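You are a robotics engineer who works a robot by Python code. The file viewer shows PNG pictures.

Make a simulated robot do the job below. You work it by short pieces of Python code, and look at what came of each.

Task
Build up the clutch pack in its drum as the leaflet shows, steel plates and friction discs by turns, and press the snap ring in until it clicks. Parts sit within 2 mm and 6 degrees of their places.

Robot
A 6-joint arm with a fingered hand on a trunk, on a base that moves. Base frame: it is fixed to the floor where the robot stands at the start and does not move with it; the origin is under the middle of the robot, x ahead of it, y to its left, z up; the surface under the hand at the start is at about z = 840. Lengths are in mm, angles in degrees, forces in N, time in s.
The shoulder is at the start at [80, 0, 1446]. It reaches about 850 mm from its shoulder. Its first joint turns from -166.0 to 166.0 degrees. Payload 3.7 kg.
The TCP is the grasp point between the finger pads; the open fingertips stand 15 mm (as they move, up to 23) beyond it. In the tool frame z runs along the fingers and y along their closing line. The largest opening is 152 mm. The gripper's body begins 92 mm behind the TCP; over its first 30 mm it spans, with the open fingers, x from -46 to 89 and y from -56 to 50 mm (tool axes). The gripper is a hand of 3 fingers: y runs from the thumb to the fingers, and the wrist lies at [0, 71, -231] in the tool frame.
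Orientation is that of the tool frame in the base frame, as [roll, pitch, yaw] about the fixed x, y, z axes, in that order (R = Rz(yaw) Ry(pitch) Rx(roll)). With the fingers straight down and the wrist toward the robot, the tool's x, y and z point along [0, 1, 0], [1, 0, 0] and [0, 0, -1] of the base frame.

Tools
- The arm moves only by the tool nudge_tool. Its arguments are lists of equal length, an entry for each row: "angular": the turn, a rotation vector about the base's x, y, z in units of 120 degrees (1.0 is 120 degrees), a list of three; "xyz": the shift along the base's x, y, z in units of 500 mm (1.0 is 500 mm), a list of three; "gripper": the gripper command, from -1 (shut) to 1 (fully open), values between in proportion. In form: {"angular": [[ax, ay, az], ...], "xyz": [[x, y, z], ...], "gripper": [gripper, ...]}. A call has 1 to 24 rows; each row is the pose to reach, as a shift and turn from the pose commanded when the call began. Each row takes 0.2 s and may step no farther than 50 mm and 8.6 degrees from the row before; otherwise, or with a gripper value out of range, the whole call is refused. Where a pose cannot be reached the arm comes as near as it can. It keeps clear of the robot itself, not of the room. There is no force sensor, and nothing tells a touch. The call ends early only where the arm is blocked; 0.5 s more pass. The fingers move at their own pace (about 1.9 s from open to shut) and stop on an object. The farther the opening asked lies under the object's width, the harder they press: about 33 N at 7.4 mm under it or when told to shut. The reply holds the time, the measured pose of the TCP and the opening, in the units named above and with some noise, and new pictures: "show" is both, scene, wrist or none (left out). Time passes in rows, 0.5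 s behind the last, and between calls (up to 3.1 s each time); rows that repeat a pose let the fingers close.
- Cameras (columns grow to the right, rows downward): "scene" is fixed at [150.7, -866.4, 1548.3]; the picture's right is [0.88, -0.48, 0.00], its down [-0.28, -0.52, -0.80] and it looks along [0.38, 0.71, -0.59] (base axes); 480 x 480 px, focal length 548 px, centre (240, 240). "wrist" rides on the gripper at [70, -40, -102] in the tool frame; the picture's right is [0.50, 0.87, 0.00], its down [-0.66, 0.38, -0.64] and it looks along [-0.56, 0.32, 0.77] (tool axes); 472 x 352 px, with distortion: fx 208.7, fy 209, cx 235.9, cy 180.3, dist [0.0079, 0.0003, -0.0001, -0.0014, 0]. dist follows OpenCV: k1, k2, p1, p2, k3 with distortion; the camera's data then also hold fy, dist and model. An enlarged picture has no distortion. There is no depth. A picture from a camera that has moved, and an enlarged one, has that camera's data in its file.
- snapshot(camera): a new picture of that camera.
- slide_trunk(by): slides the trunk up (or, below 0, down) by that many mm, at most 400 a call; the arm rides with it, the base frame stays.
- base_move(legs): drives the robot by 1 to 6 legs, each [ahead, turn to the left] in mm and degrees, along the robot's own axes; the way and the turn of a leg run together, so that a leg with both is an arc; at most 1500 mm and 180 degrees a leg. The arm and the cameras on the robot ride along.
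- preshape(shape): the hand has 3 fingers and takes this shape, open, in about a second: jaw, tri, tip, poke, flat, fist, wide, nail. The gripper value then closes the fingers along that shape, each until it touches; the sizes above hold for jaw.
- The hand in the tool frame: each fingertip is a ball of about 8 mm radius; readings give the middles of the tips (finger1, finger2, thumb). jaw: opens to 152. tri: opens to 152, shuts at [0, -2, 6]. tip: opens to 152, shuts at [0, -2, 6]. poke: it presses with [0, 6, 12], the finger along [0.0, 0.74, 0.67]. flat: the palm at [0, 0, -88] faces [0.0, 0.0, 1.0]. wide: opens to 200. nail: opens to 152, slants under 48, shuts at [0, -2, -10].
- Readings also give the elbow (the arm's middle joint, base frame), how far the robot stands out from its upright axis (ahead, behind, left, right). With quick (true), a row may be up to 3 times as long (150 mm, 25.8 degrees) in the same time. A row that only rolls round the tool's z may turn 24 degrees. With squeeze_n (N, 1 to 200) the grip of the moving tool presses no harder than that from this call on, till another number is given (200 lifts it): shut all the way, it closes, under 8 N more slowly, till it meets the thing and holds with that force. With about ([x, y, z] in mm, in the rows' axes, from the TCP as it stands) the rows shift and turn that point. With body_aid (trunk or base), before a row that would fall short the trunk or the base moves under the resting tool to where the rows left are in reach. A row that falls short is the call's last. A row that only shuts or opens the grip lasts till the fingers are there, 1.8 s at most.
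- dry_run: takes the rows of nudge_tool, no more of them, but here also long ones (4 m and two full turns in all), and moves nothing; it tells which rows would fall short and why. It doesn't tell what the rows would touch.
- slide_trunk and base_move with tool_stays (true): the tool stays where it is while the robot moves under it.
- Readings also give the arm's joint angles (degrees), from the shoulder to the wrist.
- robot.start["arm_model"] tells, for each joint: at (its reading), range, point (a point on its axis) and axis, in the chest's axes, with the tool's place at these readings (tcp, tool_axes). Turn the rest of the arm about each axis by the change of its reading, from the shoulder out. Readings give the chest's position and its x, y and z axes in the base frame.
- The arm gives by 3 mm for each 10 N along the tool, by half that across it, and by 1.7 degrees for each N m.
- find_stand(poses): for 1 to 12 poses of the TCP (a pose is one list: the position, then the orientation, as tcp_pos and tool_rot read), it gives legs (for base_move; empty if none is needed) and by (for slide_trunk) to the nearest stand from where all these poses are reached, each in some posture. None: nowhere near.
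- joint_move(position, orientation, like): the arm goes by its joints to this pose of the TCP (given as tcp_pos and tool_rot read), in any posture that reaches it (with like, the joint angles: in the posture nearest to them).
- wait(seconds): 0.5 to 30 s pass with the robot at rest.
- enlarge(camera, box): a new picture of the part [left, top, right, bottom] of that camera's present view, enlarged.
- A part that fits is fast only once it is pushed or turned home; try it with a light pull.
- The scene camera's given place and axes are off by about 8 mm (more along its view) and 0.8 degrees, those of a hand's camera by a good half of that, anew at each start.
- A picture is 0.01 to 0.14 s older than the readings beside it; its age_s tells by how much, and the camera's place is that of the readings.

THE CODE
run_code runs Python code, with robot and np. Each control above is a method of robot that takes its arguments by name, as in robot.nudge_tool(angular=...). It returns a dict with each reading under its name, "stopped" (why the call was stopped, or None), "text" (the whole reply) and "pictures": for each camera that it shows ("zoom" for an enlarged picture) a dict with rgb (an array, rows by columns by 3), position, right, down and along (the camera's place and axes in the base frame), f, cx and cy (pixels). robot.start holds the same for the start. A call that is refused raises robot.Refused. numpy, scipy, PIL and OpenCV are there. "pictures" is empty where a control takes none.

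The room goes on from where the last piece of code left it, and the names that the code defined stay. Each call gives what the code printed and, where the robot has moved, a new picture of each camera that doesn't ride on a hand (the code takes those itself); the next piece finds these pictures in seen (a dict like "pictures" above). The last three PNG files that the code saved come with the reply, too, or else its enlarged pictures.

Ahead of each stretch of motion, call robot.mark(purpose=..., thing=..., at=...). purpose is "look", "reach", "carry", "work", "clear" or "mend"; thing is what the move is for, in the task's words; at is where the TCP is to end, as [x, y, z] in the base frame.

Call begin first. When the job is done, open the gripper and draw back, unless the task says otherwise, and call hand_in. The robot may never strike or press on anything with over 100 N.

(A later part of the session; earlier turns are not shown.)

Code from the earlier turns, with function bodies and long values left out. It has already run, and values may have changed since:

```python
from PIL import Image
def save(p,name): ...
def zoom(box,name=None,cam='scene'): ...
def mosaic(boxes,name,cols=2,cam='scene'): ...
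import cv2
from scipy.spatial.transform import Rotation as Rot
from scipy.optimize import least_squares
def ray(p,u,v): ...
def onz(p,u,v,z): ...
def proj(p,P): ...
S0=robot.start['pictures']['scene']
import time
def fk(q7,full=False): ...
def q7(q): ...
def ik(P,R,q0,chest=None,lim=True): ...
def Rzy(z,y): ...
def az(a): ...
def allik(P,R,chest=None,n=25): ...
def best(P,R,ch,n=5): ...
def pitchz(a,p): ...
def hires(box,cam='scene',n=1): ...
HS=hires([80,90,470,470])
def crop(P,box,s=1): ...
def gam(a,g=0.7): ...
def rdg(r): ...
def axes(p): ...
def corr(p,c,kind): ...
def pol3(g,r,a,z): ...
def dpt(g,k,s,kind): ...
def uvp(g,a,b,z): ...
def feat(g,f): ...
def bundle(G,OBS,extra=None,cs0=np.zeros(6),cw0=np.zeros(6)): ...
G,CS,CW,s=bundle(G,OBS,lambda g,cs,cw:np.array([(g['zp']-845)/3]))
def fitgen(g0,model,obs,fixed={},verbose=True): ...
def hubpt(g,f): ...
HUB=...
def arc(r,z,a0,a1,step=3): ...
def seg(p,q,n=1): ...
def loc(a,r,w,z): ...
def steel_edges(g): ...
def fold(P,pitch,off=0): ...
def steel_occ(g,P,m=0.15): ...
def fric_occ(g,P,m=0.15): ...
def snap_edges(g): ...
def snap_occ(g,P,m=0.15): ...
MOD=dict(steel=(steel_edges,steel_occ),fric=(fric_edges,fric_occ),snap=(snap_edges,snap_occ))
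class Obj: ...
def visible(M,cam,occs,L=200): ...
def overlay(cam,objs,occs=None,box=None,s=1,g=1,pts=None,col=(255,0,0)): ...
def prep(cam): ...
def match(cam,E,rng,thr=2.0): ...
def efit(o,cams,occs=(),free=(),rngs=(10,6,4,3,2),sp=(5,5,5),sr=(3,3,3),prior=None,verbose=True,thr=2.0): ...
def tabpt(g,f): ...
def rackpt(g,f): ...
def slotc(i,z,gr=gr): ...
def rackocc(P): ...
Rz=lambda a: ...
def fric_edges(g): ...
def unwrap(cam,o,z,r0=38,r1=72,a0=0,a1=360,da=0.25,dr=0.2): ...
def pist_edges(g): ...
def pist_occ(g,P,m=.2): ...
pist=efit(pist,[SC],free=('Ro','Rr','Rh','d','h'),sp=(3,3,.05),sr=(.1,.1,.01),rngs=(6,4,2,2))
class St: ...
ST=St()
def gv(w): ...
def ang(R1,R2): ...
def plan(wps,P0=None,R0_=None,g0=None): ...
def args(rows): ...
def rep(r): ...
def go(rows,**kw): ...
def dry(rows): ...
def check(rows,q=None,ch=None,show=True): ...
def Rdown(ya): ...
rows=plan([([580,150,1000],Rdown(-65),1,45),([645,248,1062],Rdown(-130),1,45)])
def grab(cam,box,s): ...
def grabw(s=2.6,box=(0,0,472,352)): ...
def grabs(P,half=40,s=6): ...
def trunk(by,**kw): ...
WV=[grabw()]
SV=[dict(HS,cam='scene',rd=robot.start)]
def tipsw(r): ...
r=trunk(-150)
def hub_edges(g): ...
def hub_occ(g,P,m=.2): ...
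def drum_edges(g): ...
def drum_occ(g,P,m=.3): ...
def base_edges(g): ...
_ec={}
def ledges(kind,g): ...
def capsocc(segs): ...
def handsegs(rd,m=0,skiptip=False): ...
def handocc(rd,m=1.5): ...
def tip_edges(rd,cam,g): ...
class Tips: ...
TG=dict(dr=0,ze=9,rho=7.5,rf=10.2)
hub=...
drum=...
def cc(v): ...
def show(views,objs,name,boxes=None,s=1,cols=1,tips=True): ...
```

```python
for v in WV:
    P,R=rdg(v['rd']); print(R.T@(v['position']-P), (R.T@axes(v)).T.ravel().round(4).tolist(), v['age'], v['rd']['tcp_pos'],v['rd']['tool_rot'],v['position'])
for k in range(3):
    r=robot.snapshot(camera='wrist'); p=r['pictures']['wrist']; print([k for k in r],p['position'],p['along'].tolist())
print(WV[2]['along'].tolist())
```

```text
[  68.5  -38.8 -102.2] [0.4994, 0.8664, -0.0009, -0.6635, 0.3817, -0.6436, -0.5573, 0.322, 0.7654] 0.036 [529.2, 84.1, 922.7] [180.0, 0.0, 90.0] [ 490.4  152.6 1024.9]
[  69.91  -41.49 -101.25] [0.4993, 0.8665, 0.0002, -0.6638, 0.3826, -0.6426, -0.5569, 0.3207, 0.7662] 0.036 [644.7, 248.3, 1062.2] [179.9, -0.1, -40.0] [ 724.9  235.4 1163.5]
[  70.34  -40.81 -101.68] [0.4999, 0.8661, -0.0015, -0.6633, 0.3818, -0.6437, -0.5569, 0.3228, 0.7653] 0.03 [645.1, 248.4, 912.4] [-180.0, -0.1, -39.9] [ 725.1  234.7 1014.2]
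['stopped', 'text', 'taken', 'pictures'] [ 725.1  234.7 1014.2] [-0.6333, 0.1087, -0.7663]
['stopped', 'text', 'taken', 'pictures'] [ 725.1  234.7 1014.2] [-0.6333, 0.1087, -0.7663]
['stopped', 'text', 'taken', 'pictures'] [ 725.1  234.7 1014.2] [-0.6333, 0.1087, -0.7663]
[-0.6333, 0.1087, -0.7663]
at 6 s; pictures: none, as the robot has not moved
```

```python
A0=np.array([[0.5,0.8660,0],[-0.6634,0.3830,-0.6428],[-0.5567,0.3214,0.7660]]).T
def cc(v,cs=None,cw=None,dv=None):
    dv=v.get('dv',np.zeros(6)) if dv is None else dv
    if v['cam']=='scene': return corr(v,CS if cs is None else cs,0)
    P,R=rdg(v['rd']); P=P+dv[:3]; R=Rot.from_rotvec(np.radians(dv[3:])).as_matrix()@R
    Q=dict(v); Q['position']=P+R@[70,-40,-102]; Q['right'],Q['down'],Q['along']=(R@A0).T
    return corr(Q,CW if cw is None else cw,0)
class Caps:
    def __init__(s,segs): s.segs=segs
    def hits(s,M,o):
        h=np.zeros(len(M),bool); d=o-M; L=np.linalg.norm(d,axis=1); d=d/L[:,None]
        for a,b,r in s.segs:
            for c in np.linspace(a,b,max(2,int(np.linalg.norm(b-a)/4))):
                t=np.clip(((c-M)*d).sum(1),0,L); h|=np.linalg.norm(M+d*t[:,None]-c,axis=1)<r
        return h
def visible(M,cam,occs,L=190):
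    o=np.array(cam['position']); v=np.ones(len(M),bool); uv=proj(cam,M); H,W=cam['rgb'].shape[:2]
    v&=(uv[:,0]>6)&(uv[:,1]>6)&(uv[:,0]<W-6)&(uv[:,1]<H-6)&((M-o)@cam['along']>15)
    for oc in occs:
        if isinstance(oc,Caps): v&=~oc.hits(M,o)
    ts=np.r_[np.arange(0.4,10,0.4),np.arange(10,L,1.0)]
    for oc in occs:
        if isinstance(oc,Caps): continue
        i=np.where(v)[0]; d=o-M[i]; n=np.linalg.norm(d,axis=1,keepdims=True); P=M[i][:,None]+(d/n)[:,None]*ts[None,:,None]; ok=ts[None]<n-15
        if hasattr(oc,'occ'):
            ok=ok&(((P-oc.p)**2).sum(-1)<95**2); hit=np.zeros(ok.shape,bool); hit[ok]=oc.occ(P[ok])
        else: hit=oc(P)&ok
        v[i[hit.any(1)]]=False
    return v
def handsegs(rd,m=0,skiptip=False):
    P,R=rdg(rd); S=[]; z=np.array([0,0,1.])
    for t in np.array(rd['fingertips']):
        r=np.hypot(t[0],t[1]); e=np.array([t[0],t[1],0])/r
        dip=t-z*21; b=e*37+z*-90; d=dip-b; L=np.linalg.norm(d); l1,l2=55.,35.
        a=min((l1*l1-l2*l2+L*L)/(2*L),l1); h=np.sqrt(max(l1*l1-a*a,0)); n=e*(d@z)/L-z*(d@e)/L; pip=b+d/L*a+n*h
        if not skiptip: S.append((t,dip,10+m))
        S+=[(dip,pip,10.5+m),(pip,b,12+m)]
    S.append((np.array([0,0,-130.]),np.array([0,0,-131.]),46+m)); S.append((np.array([0,15,-160.]),np.array([0,71,-231.]),42+m))
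    return [(R@a+P,R@b+P,r) for a,b,r in S]
def handocc(rd,m=1.5): return Caps(handsegs(rd,m))
def GBA(views,objs,free,rngs,tips=True,fixcam=False,extra=None,occx=()):
    """objs: name->Obj, upright; free: name->list of pose keys (x,y,z,yaw) and dims; each view lists what it shows in v['see']"""
    global CS,CW,TG
    names=[]; x0=[]; mu=[]; sg=[]
    def add(n,v,m,s_): names.append(n); x0.append(v); mu.append(m); sg.append(s_)
    for i in range(6): add(('cs',i),CS[i],CS[i] if fixcam else 0,1e-3 if fixcam else [5,5,8,.5,.5,.5][i])
    for i in range(6): add(('cw',i),CW[i],CW[i] if fixcam else 0,1e-3 if fixcam else [3,3,3,.4,.4,.4][i])
    for k in TG: add(('tg',k),TG[k],TG[k],1e-3 if fixcam else 2)
    for j,v in enumerate(views):
        for i in range(6): add(('dv',j,i),v.get('dv',np.zeros(6))[i],0,[.25,.06][i//3]*0.7)
    for n,fr in free.items():
        for k in fr:
            pose=k in('x','y','z','yaw'); add(('o',n,k),0 if pose else objs[n].g[k],0 if pose else objs[n].g[k],20 if pose else 1)
    x=np.array(x0,float); mu=np.array(mu); sg=np.array(sg); base={n:o.copy() for n,o in objs.items()}
    def unpack(x):
        d=dict(zip(names,x)); O={}
        for n,o in base.items():
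            q=o.copy(); q.p=o.p+[d.get(('o',n,k),0) for k in 'xyz']; q.R=Rz(d.get(('o',n,'yaw'),0))@o.R
            for k in q.g: q.g[k]=d.get(('o',n,k),q.g[k])
            O[n]=q
        return x[:6],x[6:12],{k:d[('tg',k)] for k in TG},[np.array([d[('dv',j,i)] for i in range(6)]) for j in range(len(views))],O
    def rd2(v,dv):
        P,R=rdg(v['rd']); return dict(v['rd'],tcp_pos=P+dv[:3],tool_rot=(Rot.from_rotvec(np.radians(dv[3:]))*Rot.from_matrix(R)).as_euler('xyz',degrees=True))
    for rng in rngs:
        cs,cw,tg,dvs,O=unpack(x); ms=[]
        for j,v in enumerate(views):
            prep(v); c=cc(v,cs,cw,dvs[j]); occ=[O[n] for n in v['see']]+[handocc(v['rd'])]+list(occx)
            for n in v['see']:
                E=O[n].edges(); i=np.where(visible(E.mean(1),c,occ))[0]
                if len(i)<3: continue
                px,nn,w=match(c,E[i],rng); k=w>0; ms.append((j,n,i[k],px[k],nn[k],w[k]))
            if tips and v.get('tips',True):
                E=tip_edges(rd2(v,dvs[j]),c,tg); i=np.where(visible(E.mean(1),c,[O[n] for n in v['see']]))[0]
                if v['cam']=='wrist': i=i[(i%18>=3)&(i%18<15)&(i//18==1)]
                if len(i)>2: px,nn,w=match(c,E[i],rng); k=w>0; ms.append((j,None,i[k],px[k],nn[k],w[k]*(0.5 if v['cam']=='scene' else .3)))
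        nd=sum(len(m[2]) for m in ms); tc={}
        def f(x):
            cs,cw,tg,dvs,O=unpack(x); C=[cc(v,cs,cw,dvs[j]) for j,v in enumerate(views)]; M={n:ledges(o.kind,o.g).mean(1) for n,o in O.items()}; out=[]
            for j,n,i,px,nn,w in ms:
                if n is None:
                    key=(j,tuple(tg.values()),tuple(dvs[j]),tuple(C[j]['position']))
                    if key not in tc: tc[key]=tip_edges(rd2(views[j],dvs[j]),C[j],tg).mean(1)
                    P=tc[key][i]
                else: P=M[n][i]@O[n].R.T+O[n].p
                out.append(((proj(C[j],P)-px)*nn).sum(1)*w/1.5)
            out.append((x-mu)/sg)
            if extra: out.append(extra(O))
            return np.concatenate(out)
        def rho(z):
            r=np.stack([np.log1p(z),1/(1+z),-1/(1+z)**2]); r[0,nd:]=z[nd:]; r[1,nd:]=1; r[2]=0; return r
        s=least_squares(f,x,loss=rho,f_scale=max(.5,rng/4),max_nfev=8,x_scale='jac',diff_step=None); x=s.x
    CS,CW,TG,dvs,O=unpack(x); sd=np.sqrt(np.diag(np.linalg.pinv(s.jac.T@s.jac)))
    for v,d in zip(views,dvs): v['dv']=d
    print('CS',CS,'+-',sd[:6]); print('CW',CW,'+-',sd[6:12]); print('TG',{k:round(v,2) for k,v in TG.items()})
    o=0
    print([ (j,n,len(i),round(float(np.median(abs(s.fun[(o:=o+len(i))-len(i):o])))*1.5,2)) for j,n,i,*_ in ms if len(i)])
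    for n in free:
        print(n,O[n].p,'yaw %.2f'%np.degrees(np.arctan2(O[n].R[1,0],O[n].R[0,0])),'sd',[round(sd[names.index(('o',n,k))],2) for k in 'xyz' if k in free[n]],{k:round(float(v),2) for k,v in O[n].g.items()})
    print('dv',np.array(dvs).round(2).tolist())
    return O
WV[0]['see']=['pist','hub','drum']; WV[1]['see']=['pist','hub','drum']; WV[2]['see']=['pist','hub']
SV[0]['see']=['pist','hub','drum']; SV[1]['see']=[]; SV[2]['see']=['pist']
O=dict(pist=pist,hub=hub,drum=drum)
t0=time.time()
tab=lambda O: np.array([(O['pist'].p[2]-O['pist'].g['h']-O['hub'].p[2])/0.1])
O=GBA(WV+SV,O,dict(pist=['x','y','z'],hub=['x','y','z','yaw'],drum=['x','y','z','yaw']),(22,14,8),extra=tab); print(time.time()-t0)
show(WV,list(O.values()),'a.png',s=0.65,cols=2)
```

```text
CS [ 3.45  0.7   2.37  0.23 -0.61 -0.27] +- [1.41 1.45 1.11 0.03 0.06 0.05]
CW [ 1.5  -4.55  1.88 -0.66 -0.07  0.31] +- [0.31 1.07 1.25 0.05 0.07 0.06]
TG {'dr': np.float64(1.13), 'ze': np.float64(6.9), 'rho': np.float64(10.03), 'rf': np.float64(10.58)}
[(0, 'pist', 56, 0.71), (0, 'hub', 60, 0.35), (0, 'drum', 159, 0.35), (0, None, 12, 0.47), (1, 'pist', 391, 0.38), (1, 'hub', 238, 0.43), (1, 'drum', 11, 1.03), (1, None, 12, 0.47), (2, 'pist', 370, 0.3), (2, 'hub', 26, 0.72), (2, None, 12, 0.48), (3, 'pist', 186, 0.24), (3, 'hub', 240, 0.22), (3, 'drum', 274, 0.34), (3, None, 54, 0.82), (4, None, 54, 0.95), (5, 'pist', 332, 0.21), (5, None, 54, 0.45)]
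pist [649.85 254.46 853.05] yaw 0.00 sd [np.float64(0.16), np.float64(0.14), np.float64(1.63)] {'Ro': 60.96, 'Rr': 48.41, 'Rh': 23.57, 'd': 2.92, 'h': 9.0}
hub [374.38 100.81 843.95] yaw -137.24 sd [np.float64(0.15), np.float64(0.33), np.float64(1.63)] {'Rt': 44.57, 'w': 6.39, 'hc': 26.38, 'Rtt': 42.45, 'wt': 3.52, 'h': 29.55, 'Rr': 40.6, 'hb': 49.4, 'Rh': 10.18, 'Rb': 17.8}
drum [489.11 -63.48 919.39] yaw 40.46 sd [np.float64(0.27), np.float64(0.25), np.float64(1.63)] {'Ro': 69.06, 'Ri': 62.77, 'Rit': 64.6, 'a': 6.01, 'ai': 6.74, 'at': 7.81, 'ati': 8.29, 'D': 40.38, 'c': 3.84, 'Db': 55.5, 'rs': 7.3, 'zs': 8.93}
dv [[-0.04, 0.12, 0.24, 0.02, -0.0, 0.02], [-0.21, 0.07, -0.52, 0.02, 0.01, -0.01], [0.03, -0.15, 0.34, -0.0, 0.02, 0.0], [0.33, 0.05, 0.26, -0.0, 0.01, -0.01], [-0.15, -0.09, -0.35, -0.0, 0.0, -0.02], [0.04, 0.0, 0.04, 0.0, 0.0, -0.02]]
23.80339741706848
at 6 s; pictures: a.png
```

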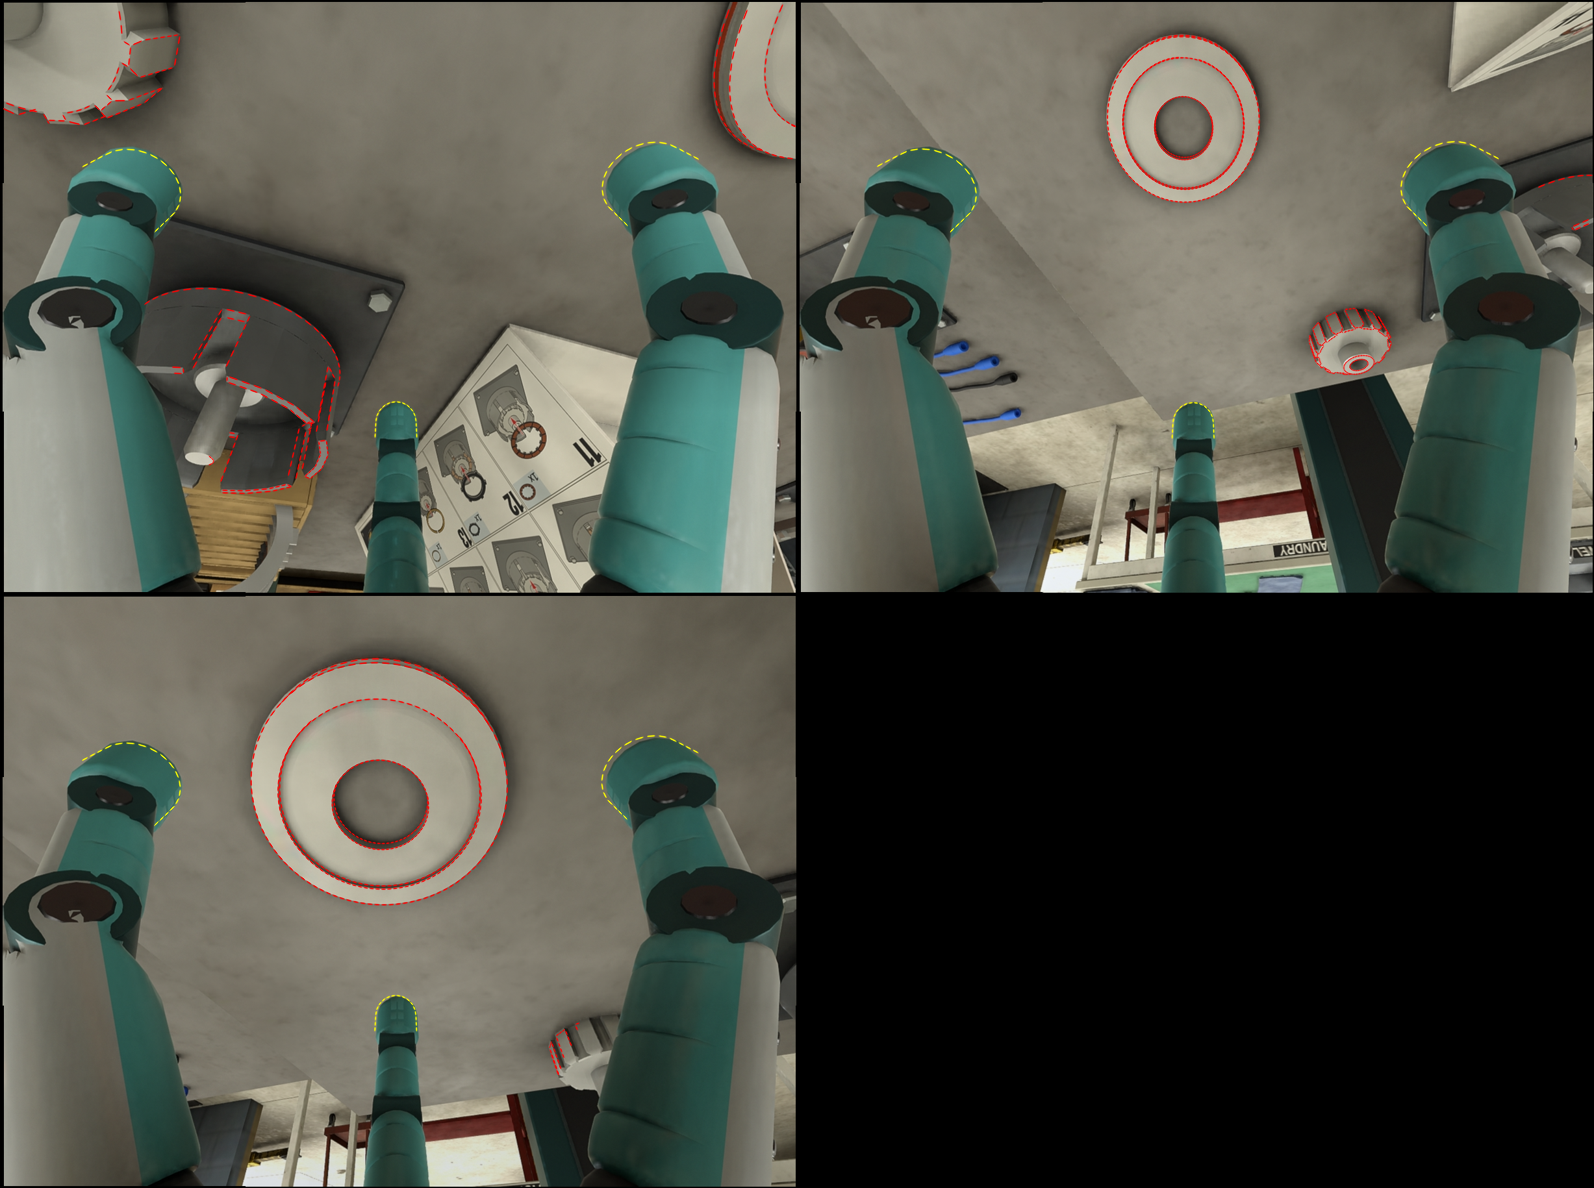

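```python
t0=time.time()
FREE=dict(pist=['x','y','z','Ro','Rr','Rh','d','h'],hub=['x','y','z','yaw','Rt','w','hc','Rtt','wt','h','Rr','hb','Rh','Rb'],drum=['x','y','z','yaw','Ro','Ri','Rit','a','ai','at','ati','D','Db','zs','rs'])
O=GBA(WV+SV,O,FREE,(4,3,2),extra=tab); print(time.time()-t0)
show(SV,list(O.values()),'b.png',boxes=[(50,400,1000,1200),(0,0)+SV[1]['rgb'].shape[1::-1],(0,0)+SV[2]['rgb'].shape[1::-1]],cols=2,s=0.85)
show([SV[2]],[O['pist']],'c.png',boxes=[(120,200,570,480)],s=3)
```

```text
CS [  5.65   1.03 -11.85   0.19  -0.67  -0.31] +- [1.57 1.52 1.99 0.03 0.07 0.05]
CW [ 0.68 -4.22 -0.04 -0.73 -0.09  0.27] +- [0.37 1.08 1.26 0.05 0.08 0.06]
TG {'dr': np.float64(2.17), 'ze': np.float64(6.02), 'rho': np.float64(10.51), 'rf': np.float64(10.7)}
[(0, 'pist', 55, 0.3), (0, 'hub', 59, 0.14), (0, 'drum', 146, 0.14), (0, None, 12, 0.09), (1, 'pist', 371, 0.25), (1, 'hub', 224, 0.22), (1, 'drum', 12, 0.28), (1, None, 12, 0.12), (2, 'pist', 369, 0.17), (2, 'hub', 29, 0.22), (2, None, 12, 0.11), (3, 'pist', 187, 0.19), (3, 'hub', 237, 0.1), (3, 'drum', 268, 0.11), (3, None, 53, 0.43), (4, None, 45, 0.34), (5, 'pist', 332, 0.2), (5, None, 53, 0.44)]
pist [650.05 255.53 852.74] yaw 0.00 sd [np.float64(0.18), np.float64(0.2), np.float64(1.65)] {'Ro': 61.53, 'Rr': 48.93, 'Rh': 23.92, 'd': 2.98, 'h': 8.72}
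hub [371.9  100.31 843.96] yaw -137.27 sd [np.float64(0.34), np.float64(0.36), np.float64(1.66)] {'Rt': 45.15, 'w': 6.56, 'hc': 26.12, 'Rtt': 43.02, 'wt': 3.55, 'h': 29.45, 'Rr': 40.9, 'hb': 49.44, 'Rh': 10.3, 'Rb': 17.89}
drum [488.04 -65.85 920.13] yaw 40.54 sd [np.float64(0.31), np.float64(0.41), np.float64(1.64)] {'Ro': 69.96, 'Ri': 63.23, 'Rit': 65.11, 'a': 6.0, 'ai': 6.76, 'at': 7.74, 'ati': 8.24, 'D': 40.94, 'c': 3.84, 'Db': 56.95, 'rs': 7.62, 'zs': 9.08}
dv [[-0.01, 0.0, 0.05, 0.0, 0.0, 0.01], [-0.11, 0.1, -0.08, 0.01, 0.02, -0.02], [0.11, -0.09, 0.03, -0.01, -0.0, 0.01], [0.07, -0.01, 0.03, -0.0, 0.0, -0.01], [-0.05, 0.01, -0.03, -0.0, 0.0, -0.0], [-0.02, 0.01, -0.01, -0.0, 0.0, -0.01]]
31.123831510543823
at 6 s; pictures: b.png, c.png
```

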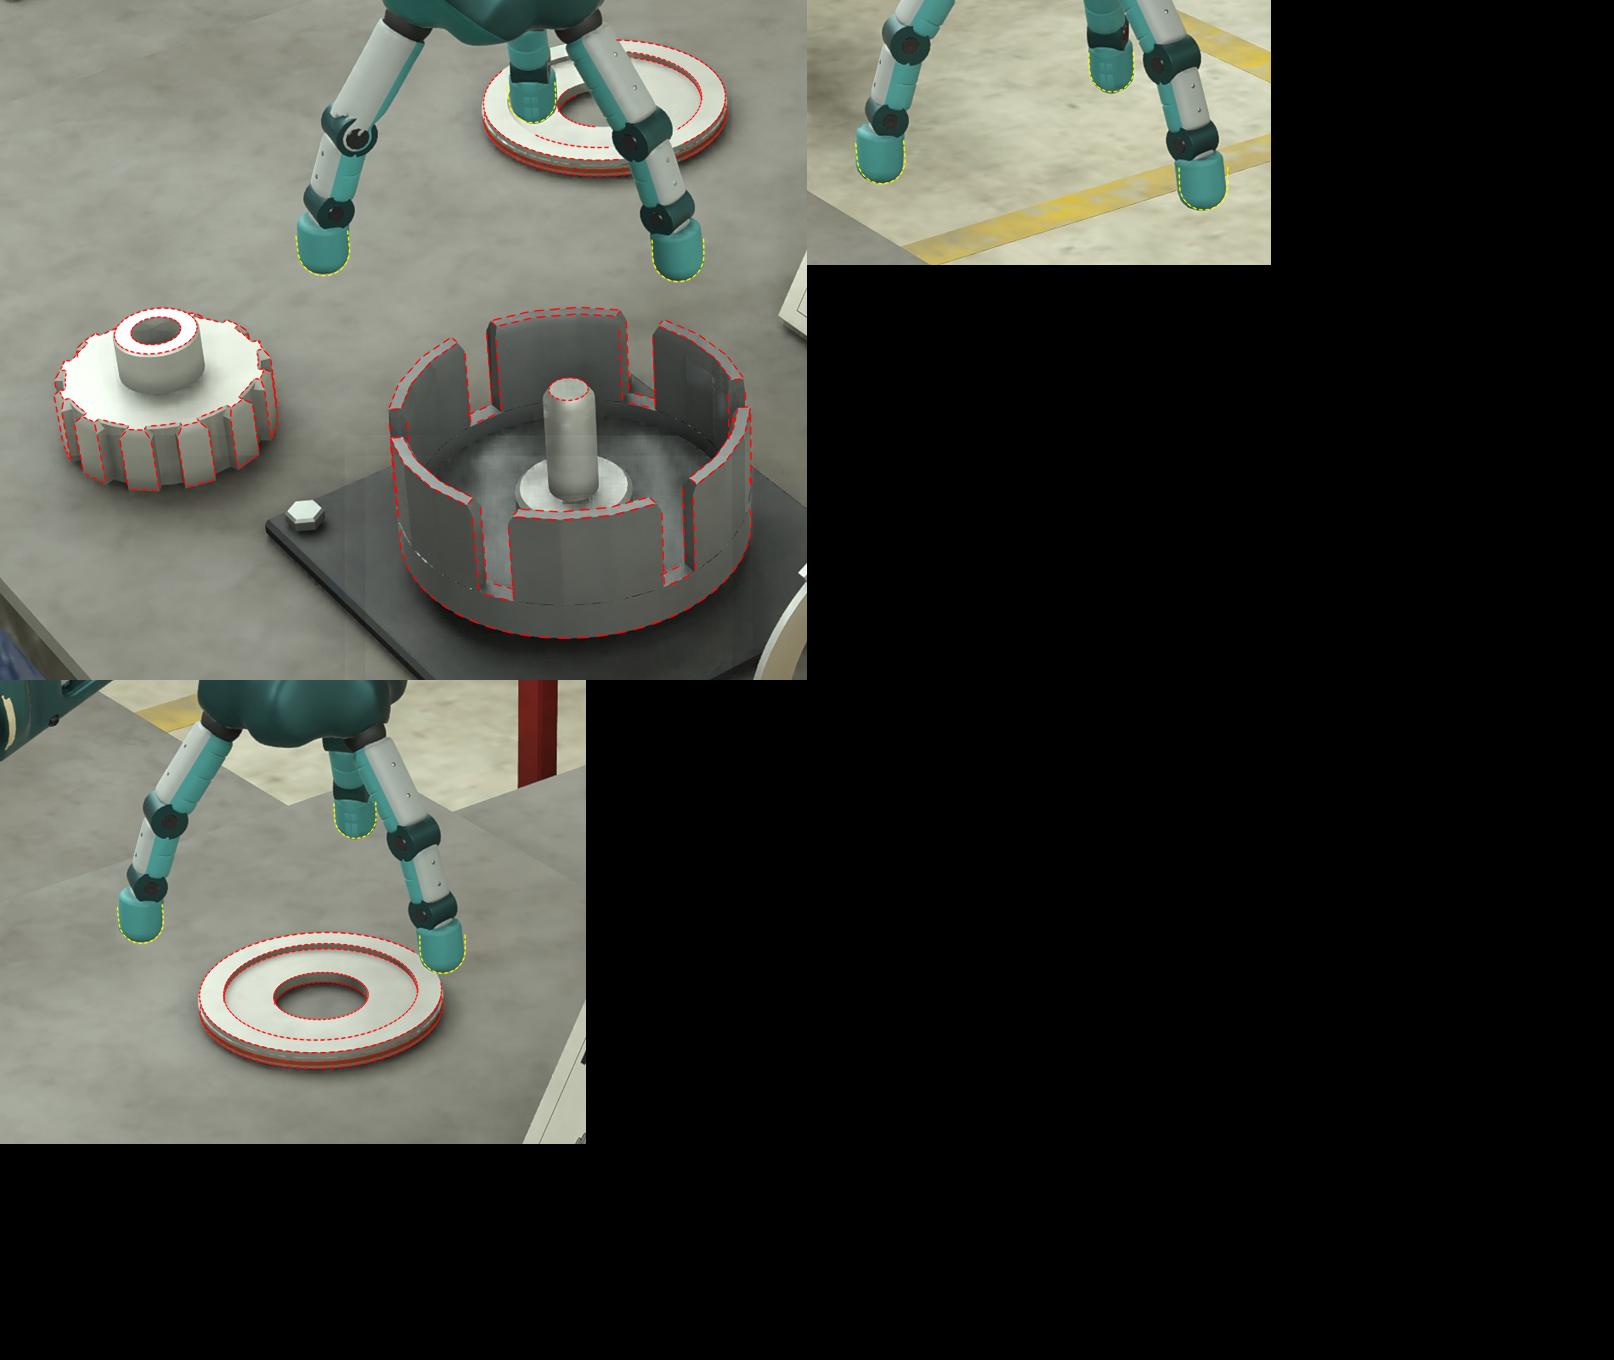

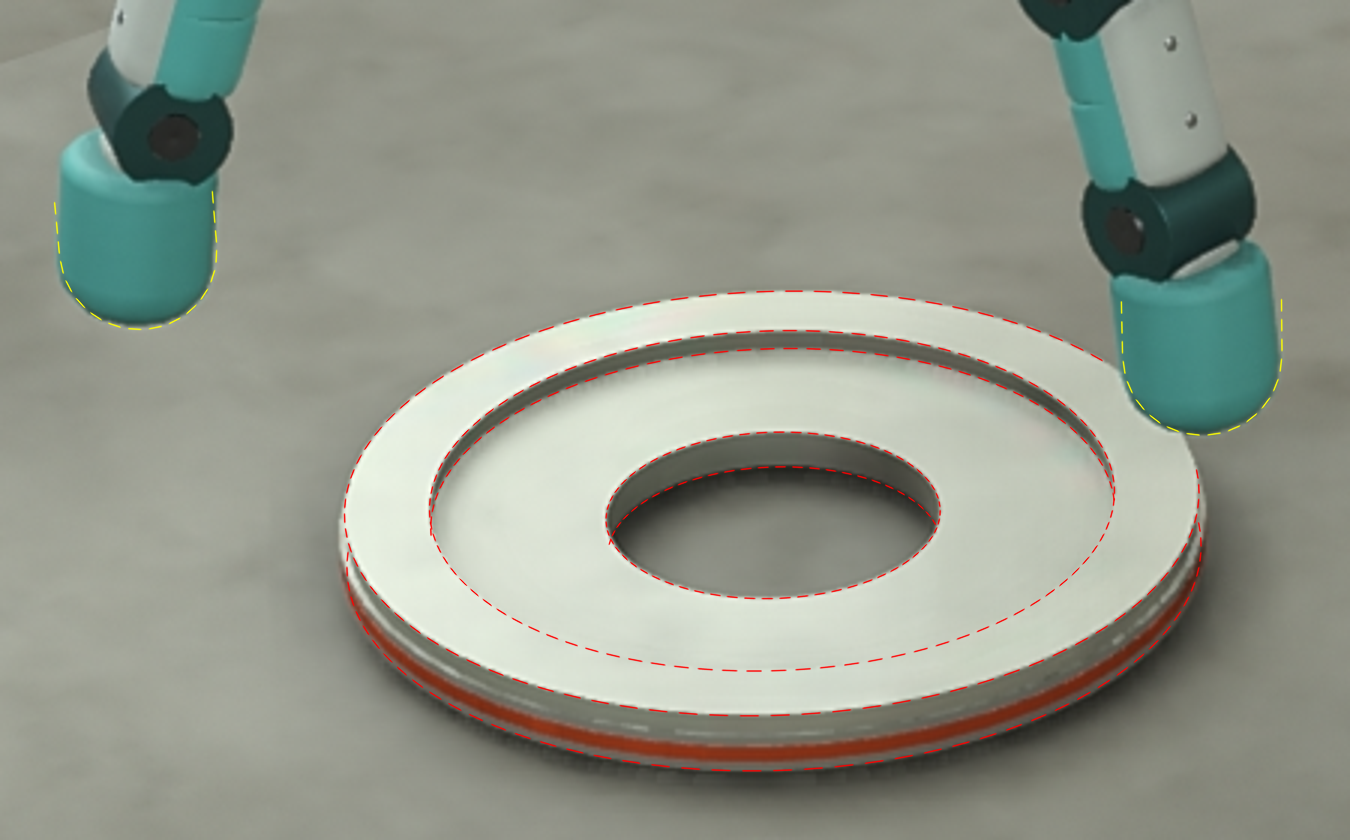

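```python
pp=O['pist'].p
rows=plan([([pp[0],pp[1],885],Rdown(-139.5),gv(138),20),([pp[0],pp[1],866],None,None,10)])
check(rows); r=go(rows)
v=grabs(np.vstack([tipsw(r)]),half=14); show([v],[O['pist']],'a.png',s=2)
```

```text
rows 4 max err 0.0 min [-22.  52.  40.  14. -64. 154.] max [-21.  53.  48.  17. -55. 159.] end [-22.  53.  40.  14. -55. 158.] max step 5.0
t 7.4 stopped None tcp [650.9 255.  865.9] err [ 0.85 -0.53 -0.1 ] rot err [-0.14  0.01  0.3 ] w 132.5 tips [[65.7, 37.8, 6.5], [-65.9, 37.6, 6.9], [-0.2, -77.8, 6.7]] q [-22.1, 53.6, 0.0, 38.7, 14.6, -54.9, 156.9] chest [0.7, -0.8, 1295.3]
at 7 s; pictures: scene, a.png
```

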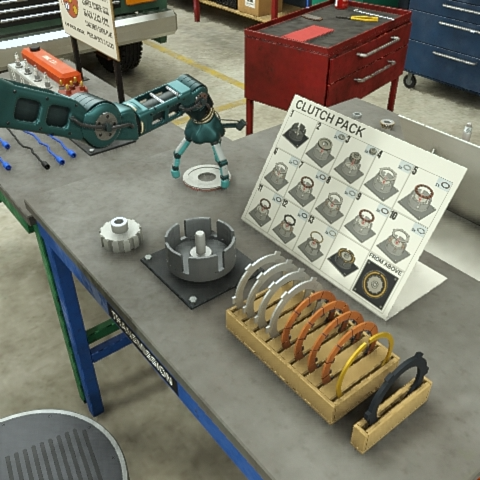

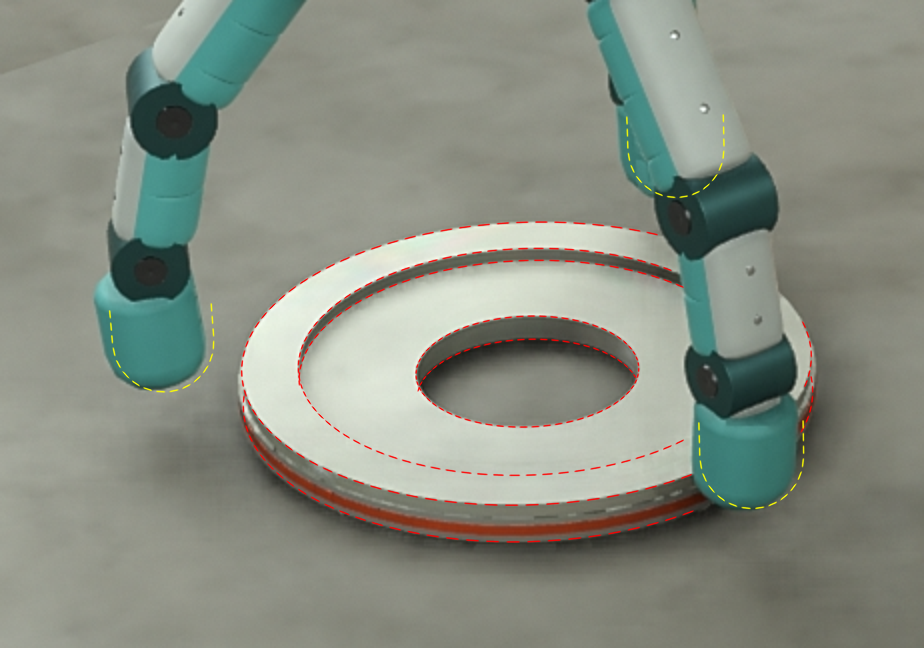

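```python
r=go(plan([([pp[0]-.4,pp[1]+.3,859],None,None,10),([pp[0]-.4,pp[1]+.3,855.6],None,None,2)]))
v=grabs(np.vstack([tipsw(r)]),half=14); show([v],[O['pist']],'a.png',s=2)
```

```text
t 8.4 stopped None tcp [648.9 256.9 855.7] err [-0.75  1.07  0.1 ] rot err [-0.14  0.01  0.3 ] w 137.0 tips [[67.4, 38.2, 5.8], [-66.9, 38.5, 5.8], [0.3, -78.1, 6.5]] q [-22.2, 53.9, 0.0, 35.8, 15.0, -52.3, 156.2] chest [0.7, -0.8, 1295.3]
at 8 s; pictures: scene, a.png
```

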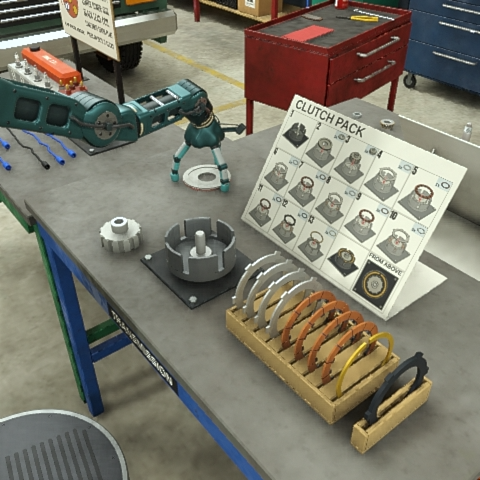

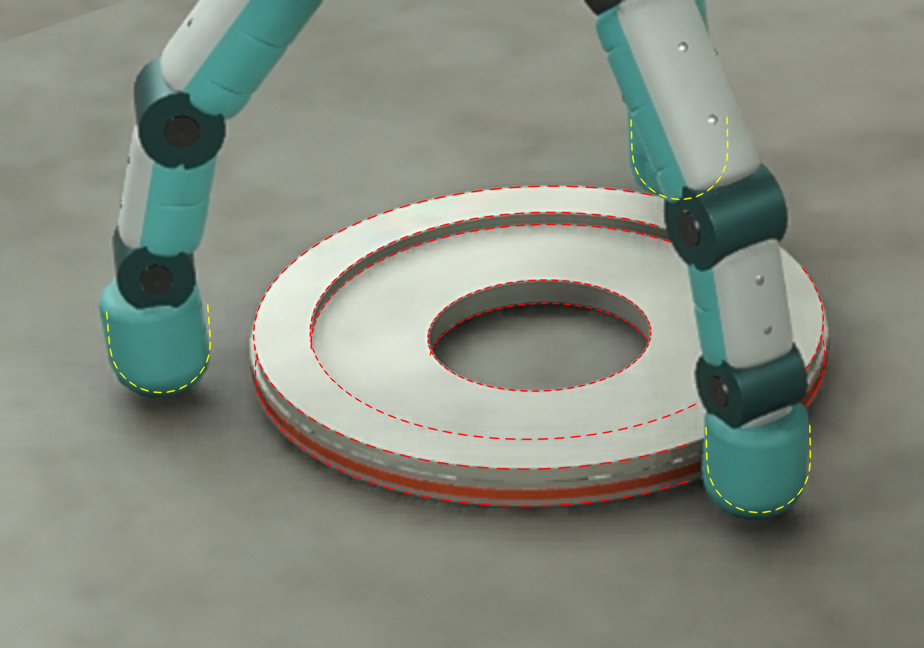

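```python
r=go(plan([([pp[0],pp[1],854.8],None,None,2)])+[(np.array([pp[0],pp[1],854.8]),ST.R,-1.0)])
v=grabs(np.vstack([tipsw(r)]),half=14); show([v],[O['pist']],'a.png',s=2)
```

```text
t 9.6 stopped None tcp [650.3 255.  853.7] err [ 0.25 -0.53 -1.1 ] rot err [-0.14  0.01  0.3 ] w 122.0 tips [[60.0, 33.8, 5.8], [-58.3, 33.8, 6.4], [-0.1, -69.3, 5.7]] q [-22.1, 54.1, 0.0, 35.1, 15.1, -52.0, 155.9] chest [0.5, -0.9, 1295.3]
at 10 s; pictures: scene, a.png
```

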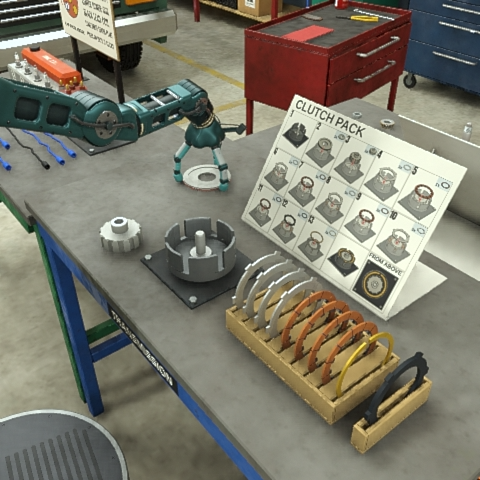

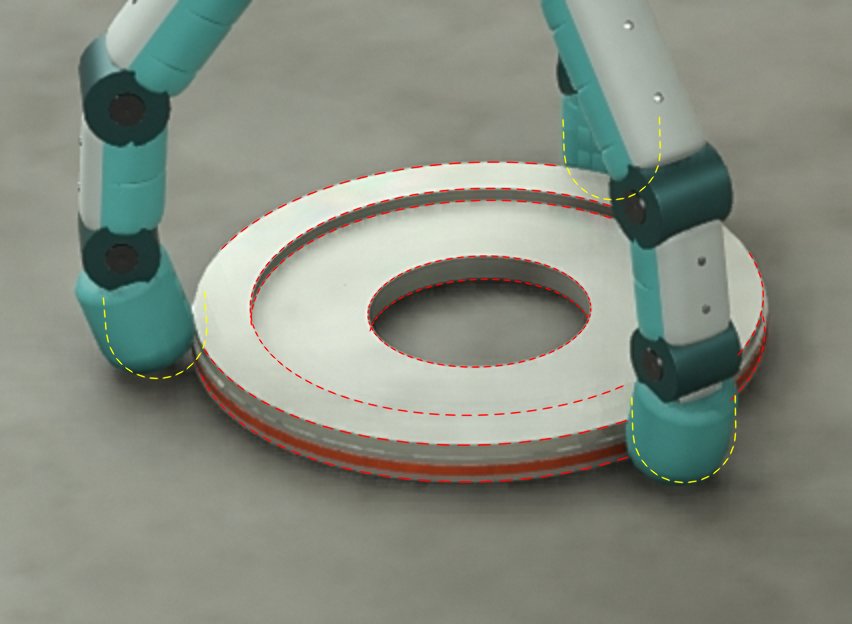

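```python
robot.mark(purpose='carry',thing='piston',at=[488,-66,925])
r=trunk(110)
v=grabs(np.vstack([tipsw(r)]),half=14); w=grabw()
P,R=rdg(r); pi=O['pist'].copy(); pi.p=pi.p+[0,0,110]
pi=efit(pi,[cc(v),cc(w)],[handocc(r)],rngs=(12,8,4,2))
print('in tool',R.T@(pi.p-P),R.T@pi.R[:,2])
show([v],[pi],'a.png',s=2); show([w],[pi],'b.png')
```

```text
t 11.5 stopped None tcp [650.4 255.3 964.5] err [ 0.35 -0.23 -0.3 ] rot err [0.08 0.07 0.1 ] w 0.0 tips [[6.7, 4.0, 7.5], [-8.3, 5.3, 6.8], [0.0, -9.1, 7.3]] q [-22.1, 54.0, 0.0, 35.3, 15.1, -51.8, 156.0] chest [0.6, 0.4, 1405.5]
pist n [27, 16] inl 27 p [649.97 255.63 960.34] dx [-0.08  0.1  -2.39  0.3  -3.97  0.02] sd [0.09 0.13 0.14 0.29 0.32 2.1 ] {}
in tool [-0.53  0.11  4.16] [-0.04  0.06 -1.  ]
at 12 s; pictures: scene, a.png, b.png
```

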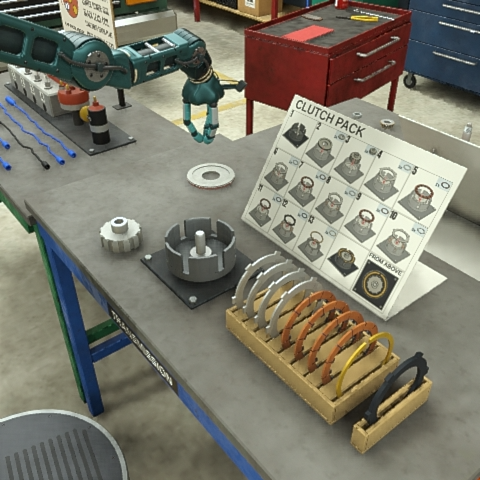

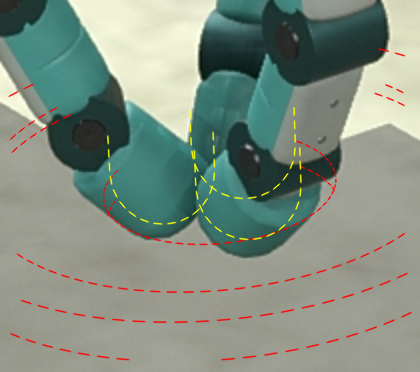

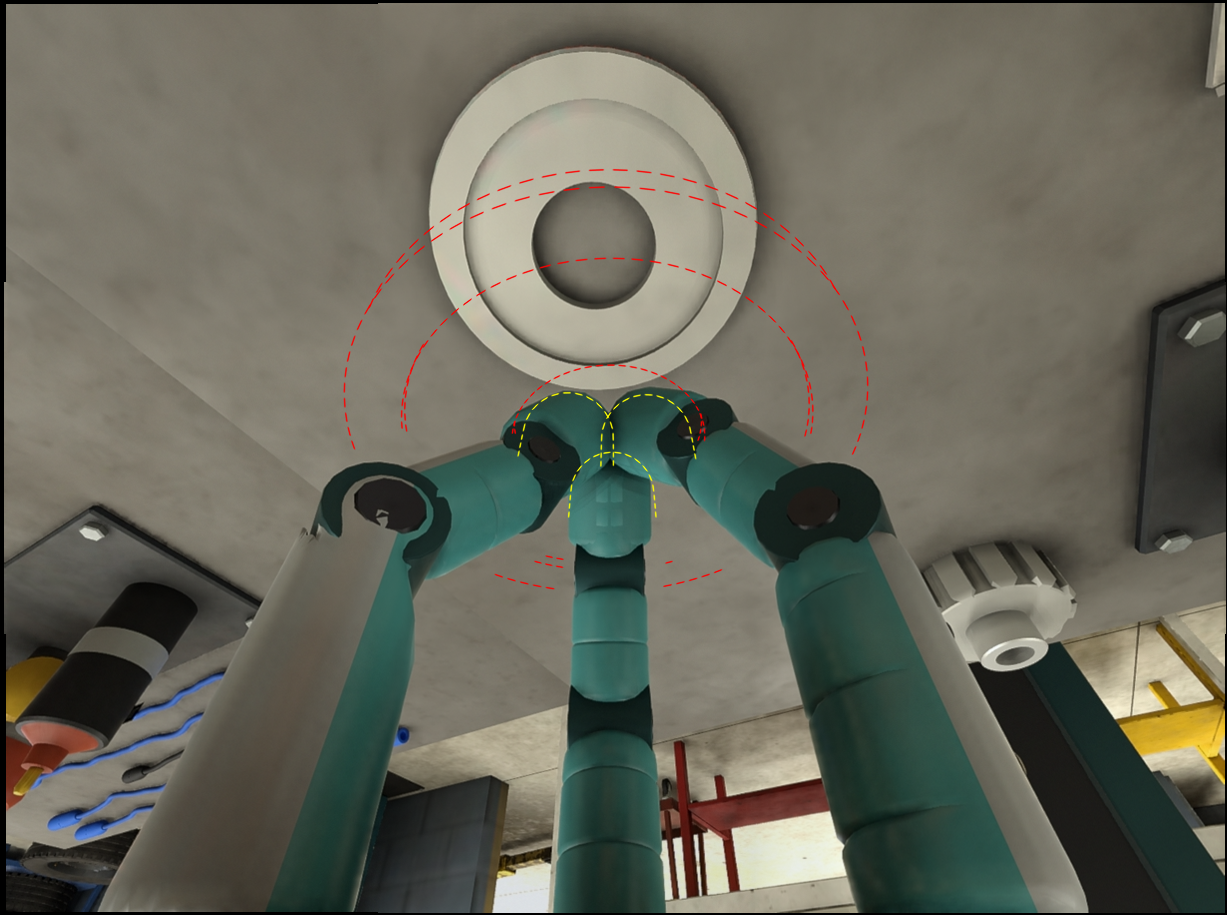

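```python
v3=grabs(np.vstack([tipsw(ST.last),[655,252,850]]),half=30); w3=w
Image.fromarray(v3['rgb']).resize((v3['rgb'].shape[1]*2,v3['rgb'].shape[0]*2),Image.BICUBIC).save('a.png')
c=cc(w3); a=onz(c,430,215,852.7); b=onz(c,757,215,852.7); print(onz(c,594,245,849.7))
pi=O['pist'].copy(); pi.p[:2]=onz(c,594,243,849.7)[:2]
pi=efit(pi,[cc(v3),cc(w3)],[handocc(ST.last)],rngs=(10,5,3,2),sr=(.1,.1,.01))
P,R=rdg(ST.last); print(R.T@(w3['position']-P))
zz=grabw(5,(150,120,320,250)); save(zz,'b.png')
```

```text
[664.67 257.07 849.7 ]
pist n [333, 364] inl 544 p [662.49 257.81 852.47] dx [-2.88  1.01 -0.26  0.04  0.1  -0.  ] sd [0.03 0.04 0.03 0.04 0.04 0.01] {}
[  69.96  -40.64 -101.52]
at 12 s; pictures: a.png, b.png
```

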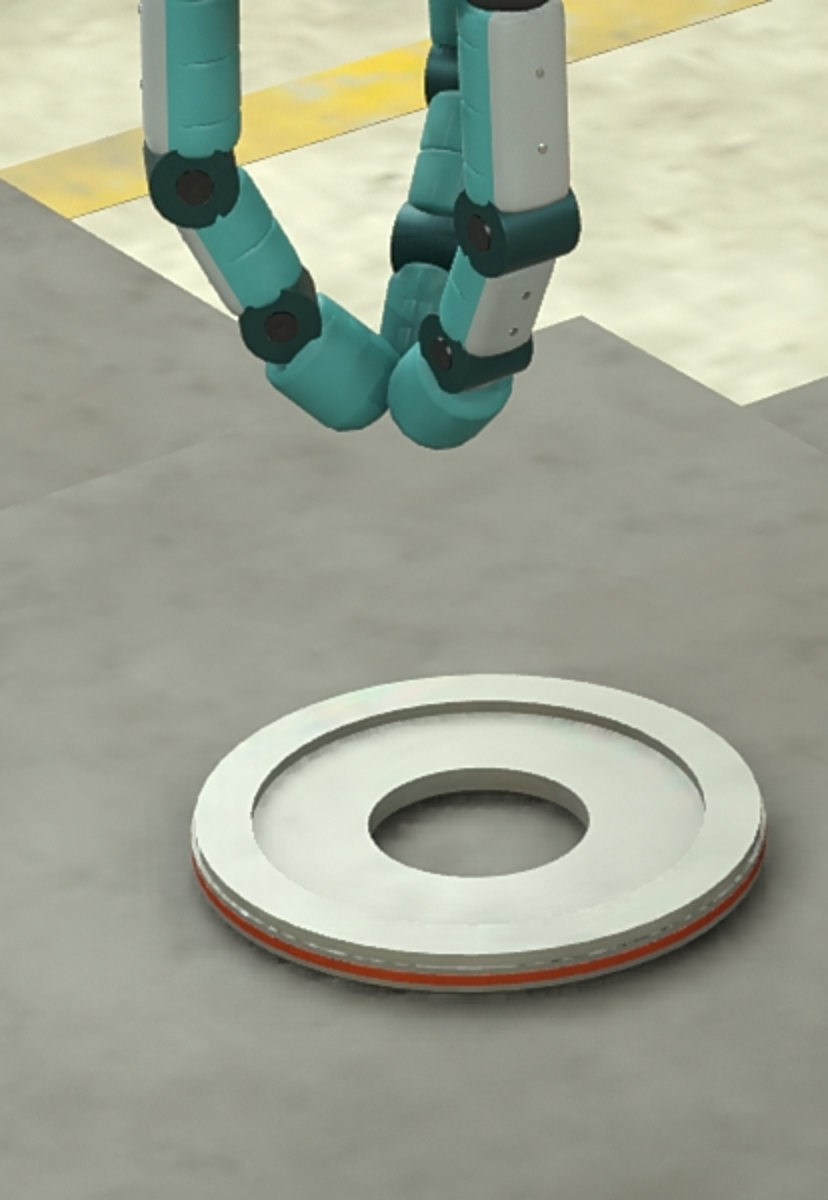

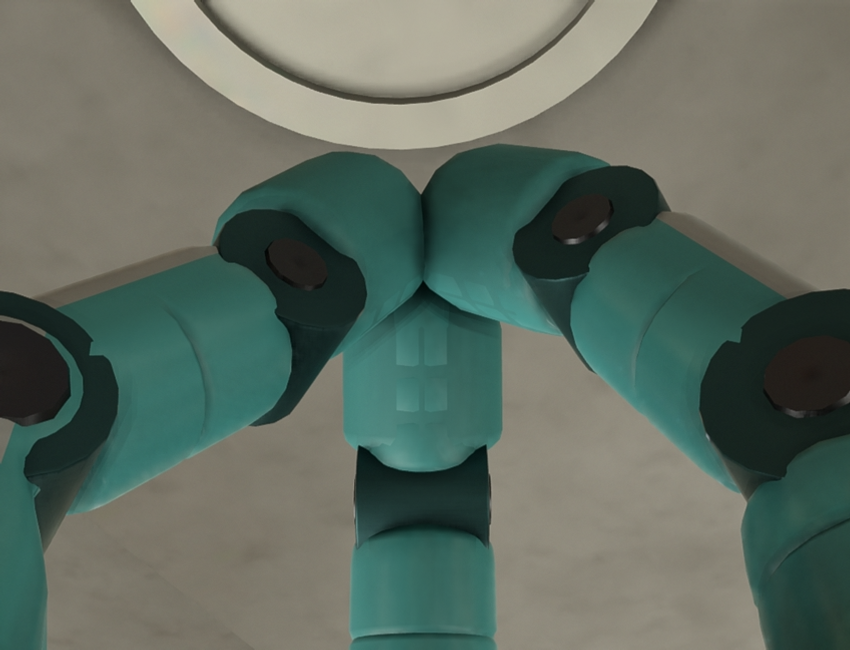

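```python
def tilt_of(r): return float(np.interp(r,[8,68.5,77.5,84],[50,17,3,-6]))
def tip_edges(rd,cam,g):
    P,R=rdg(rd); E=[]
    for t in np.array(rd['fingertips']):
        r=np.hypot(t[0],t[1]); e=np.array([t[0],t[1],0])/r; ti=np.radians(np.interp(r,[9,83.5],[g.get('t1',50),g.get('t0',-6)]))
        z=R@(np.array([0,0,1.])*np.cos(ti)-e*np.sin(ti)); out=R@(e*np.cos(ti)+np.array([0,0,1.])*np.sin(ti))
        c=R@t+P+out*g['dr']+z*(g['ze']-g['rho'])
        v=c-cam['position']; v/=np.linalg.norm(v); a=np.cross(v,z); a/=np.linalg.norm(a); b=np.cross(a,v); b*=np.sign(b@z)
        pts=[]
        for th in np.radians(np.linspace(0,180,13)):
            n=a*np.cos(th)+b*np.sin(th); n=n-v*g['rf']/np.linalg.norm(c-cam['position']); n/=np.linalg.norm(n)
            nr=n-z*(n@z); pts.append(c+g['rho']*n+(g['rf']-g['rho'])*nr/np.linalg.norm(nr))
        pts=[pts[0]-z*k for k in(9,6,3)]+pts+[pts[-1]-z*k for k in(3,6,9)]
        E+=list(zip(pts[:-1],pts[1:]))
    return np.array(E)
TG=dict(dr=2.,ze=6.,rho=8.5,rf=10.4,t0=-6.,t1=50.)
show([v3],[],'a.png',boxes=[(100,110,300,260)],s=5); show([zz],[],'b.png'); show([SV[2]],[],'c.png',boxes=[(120,100,570,380)],s=3)
```

```text
at 12 s; pictures: a.png, b.png, c.png
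```

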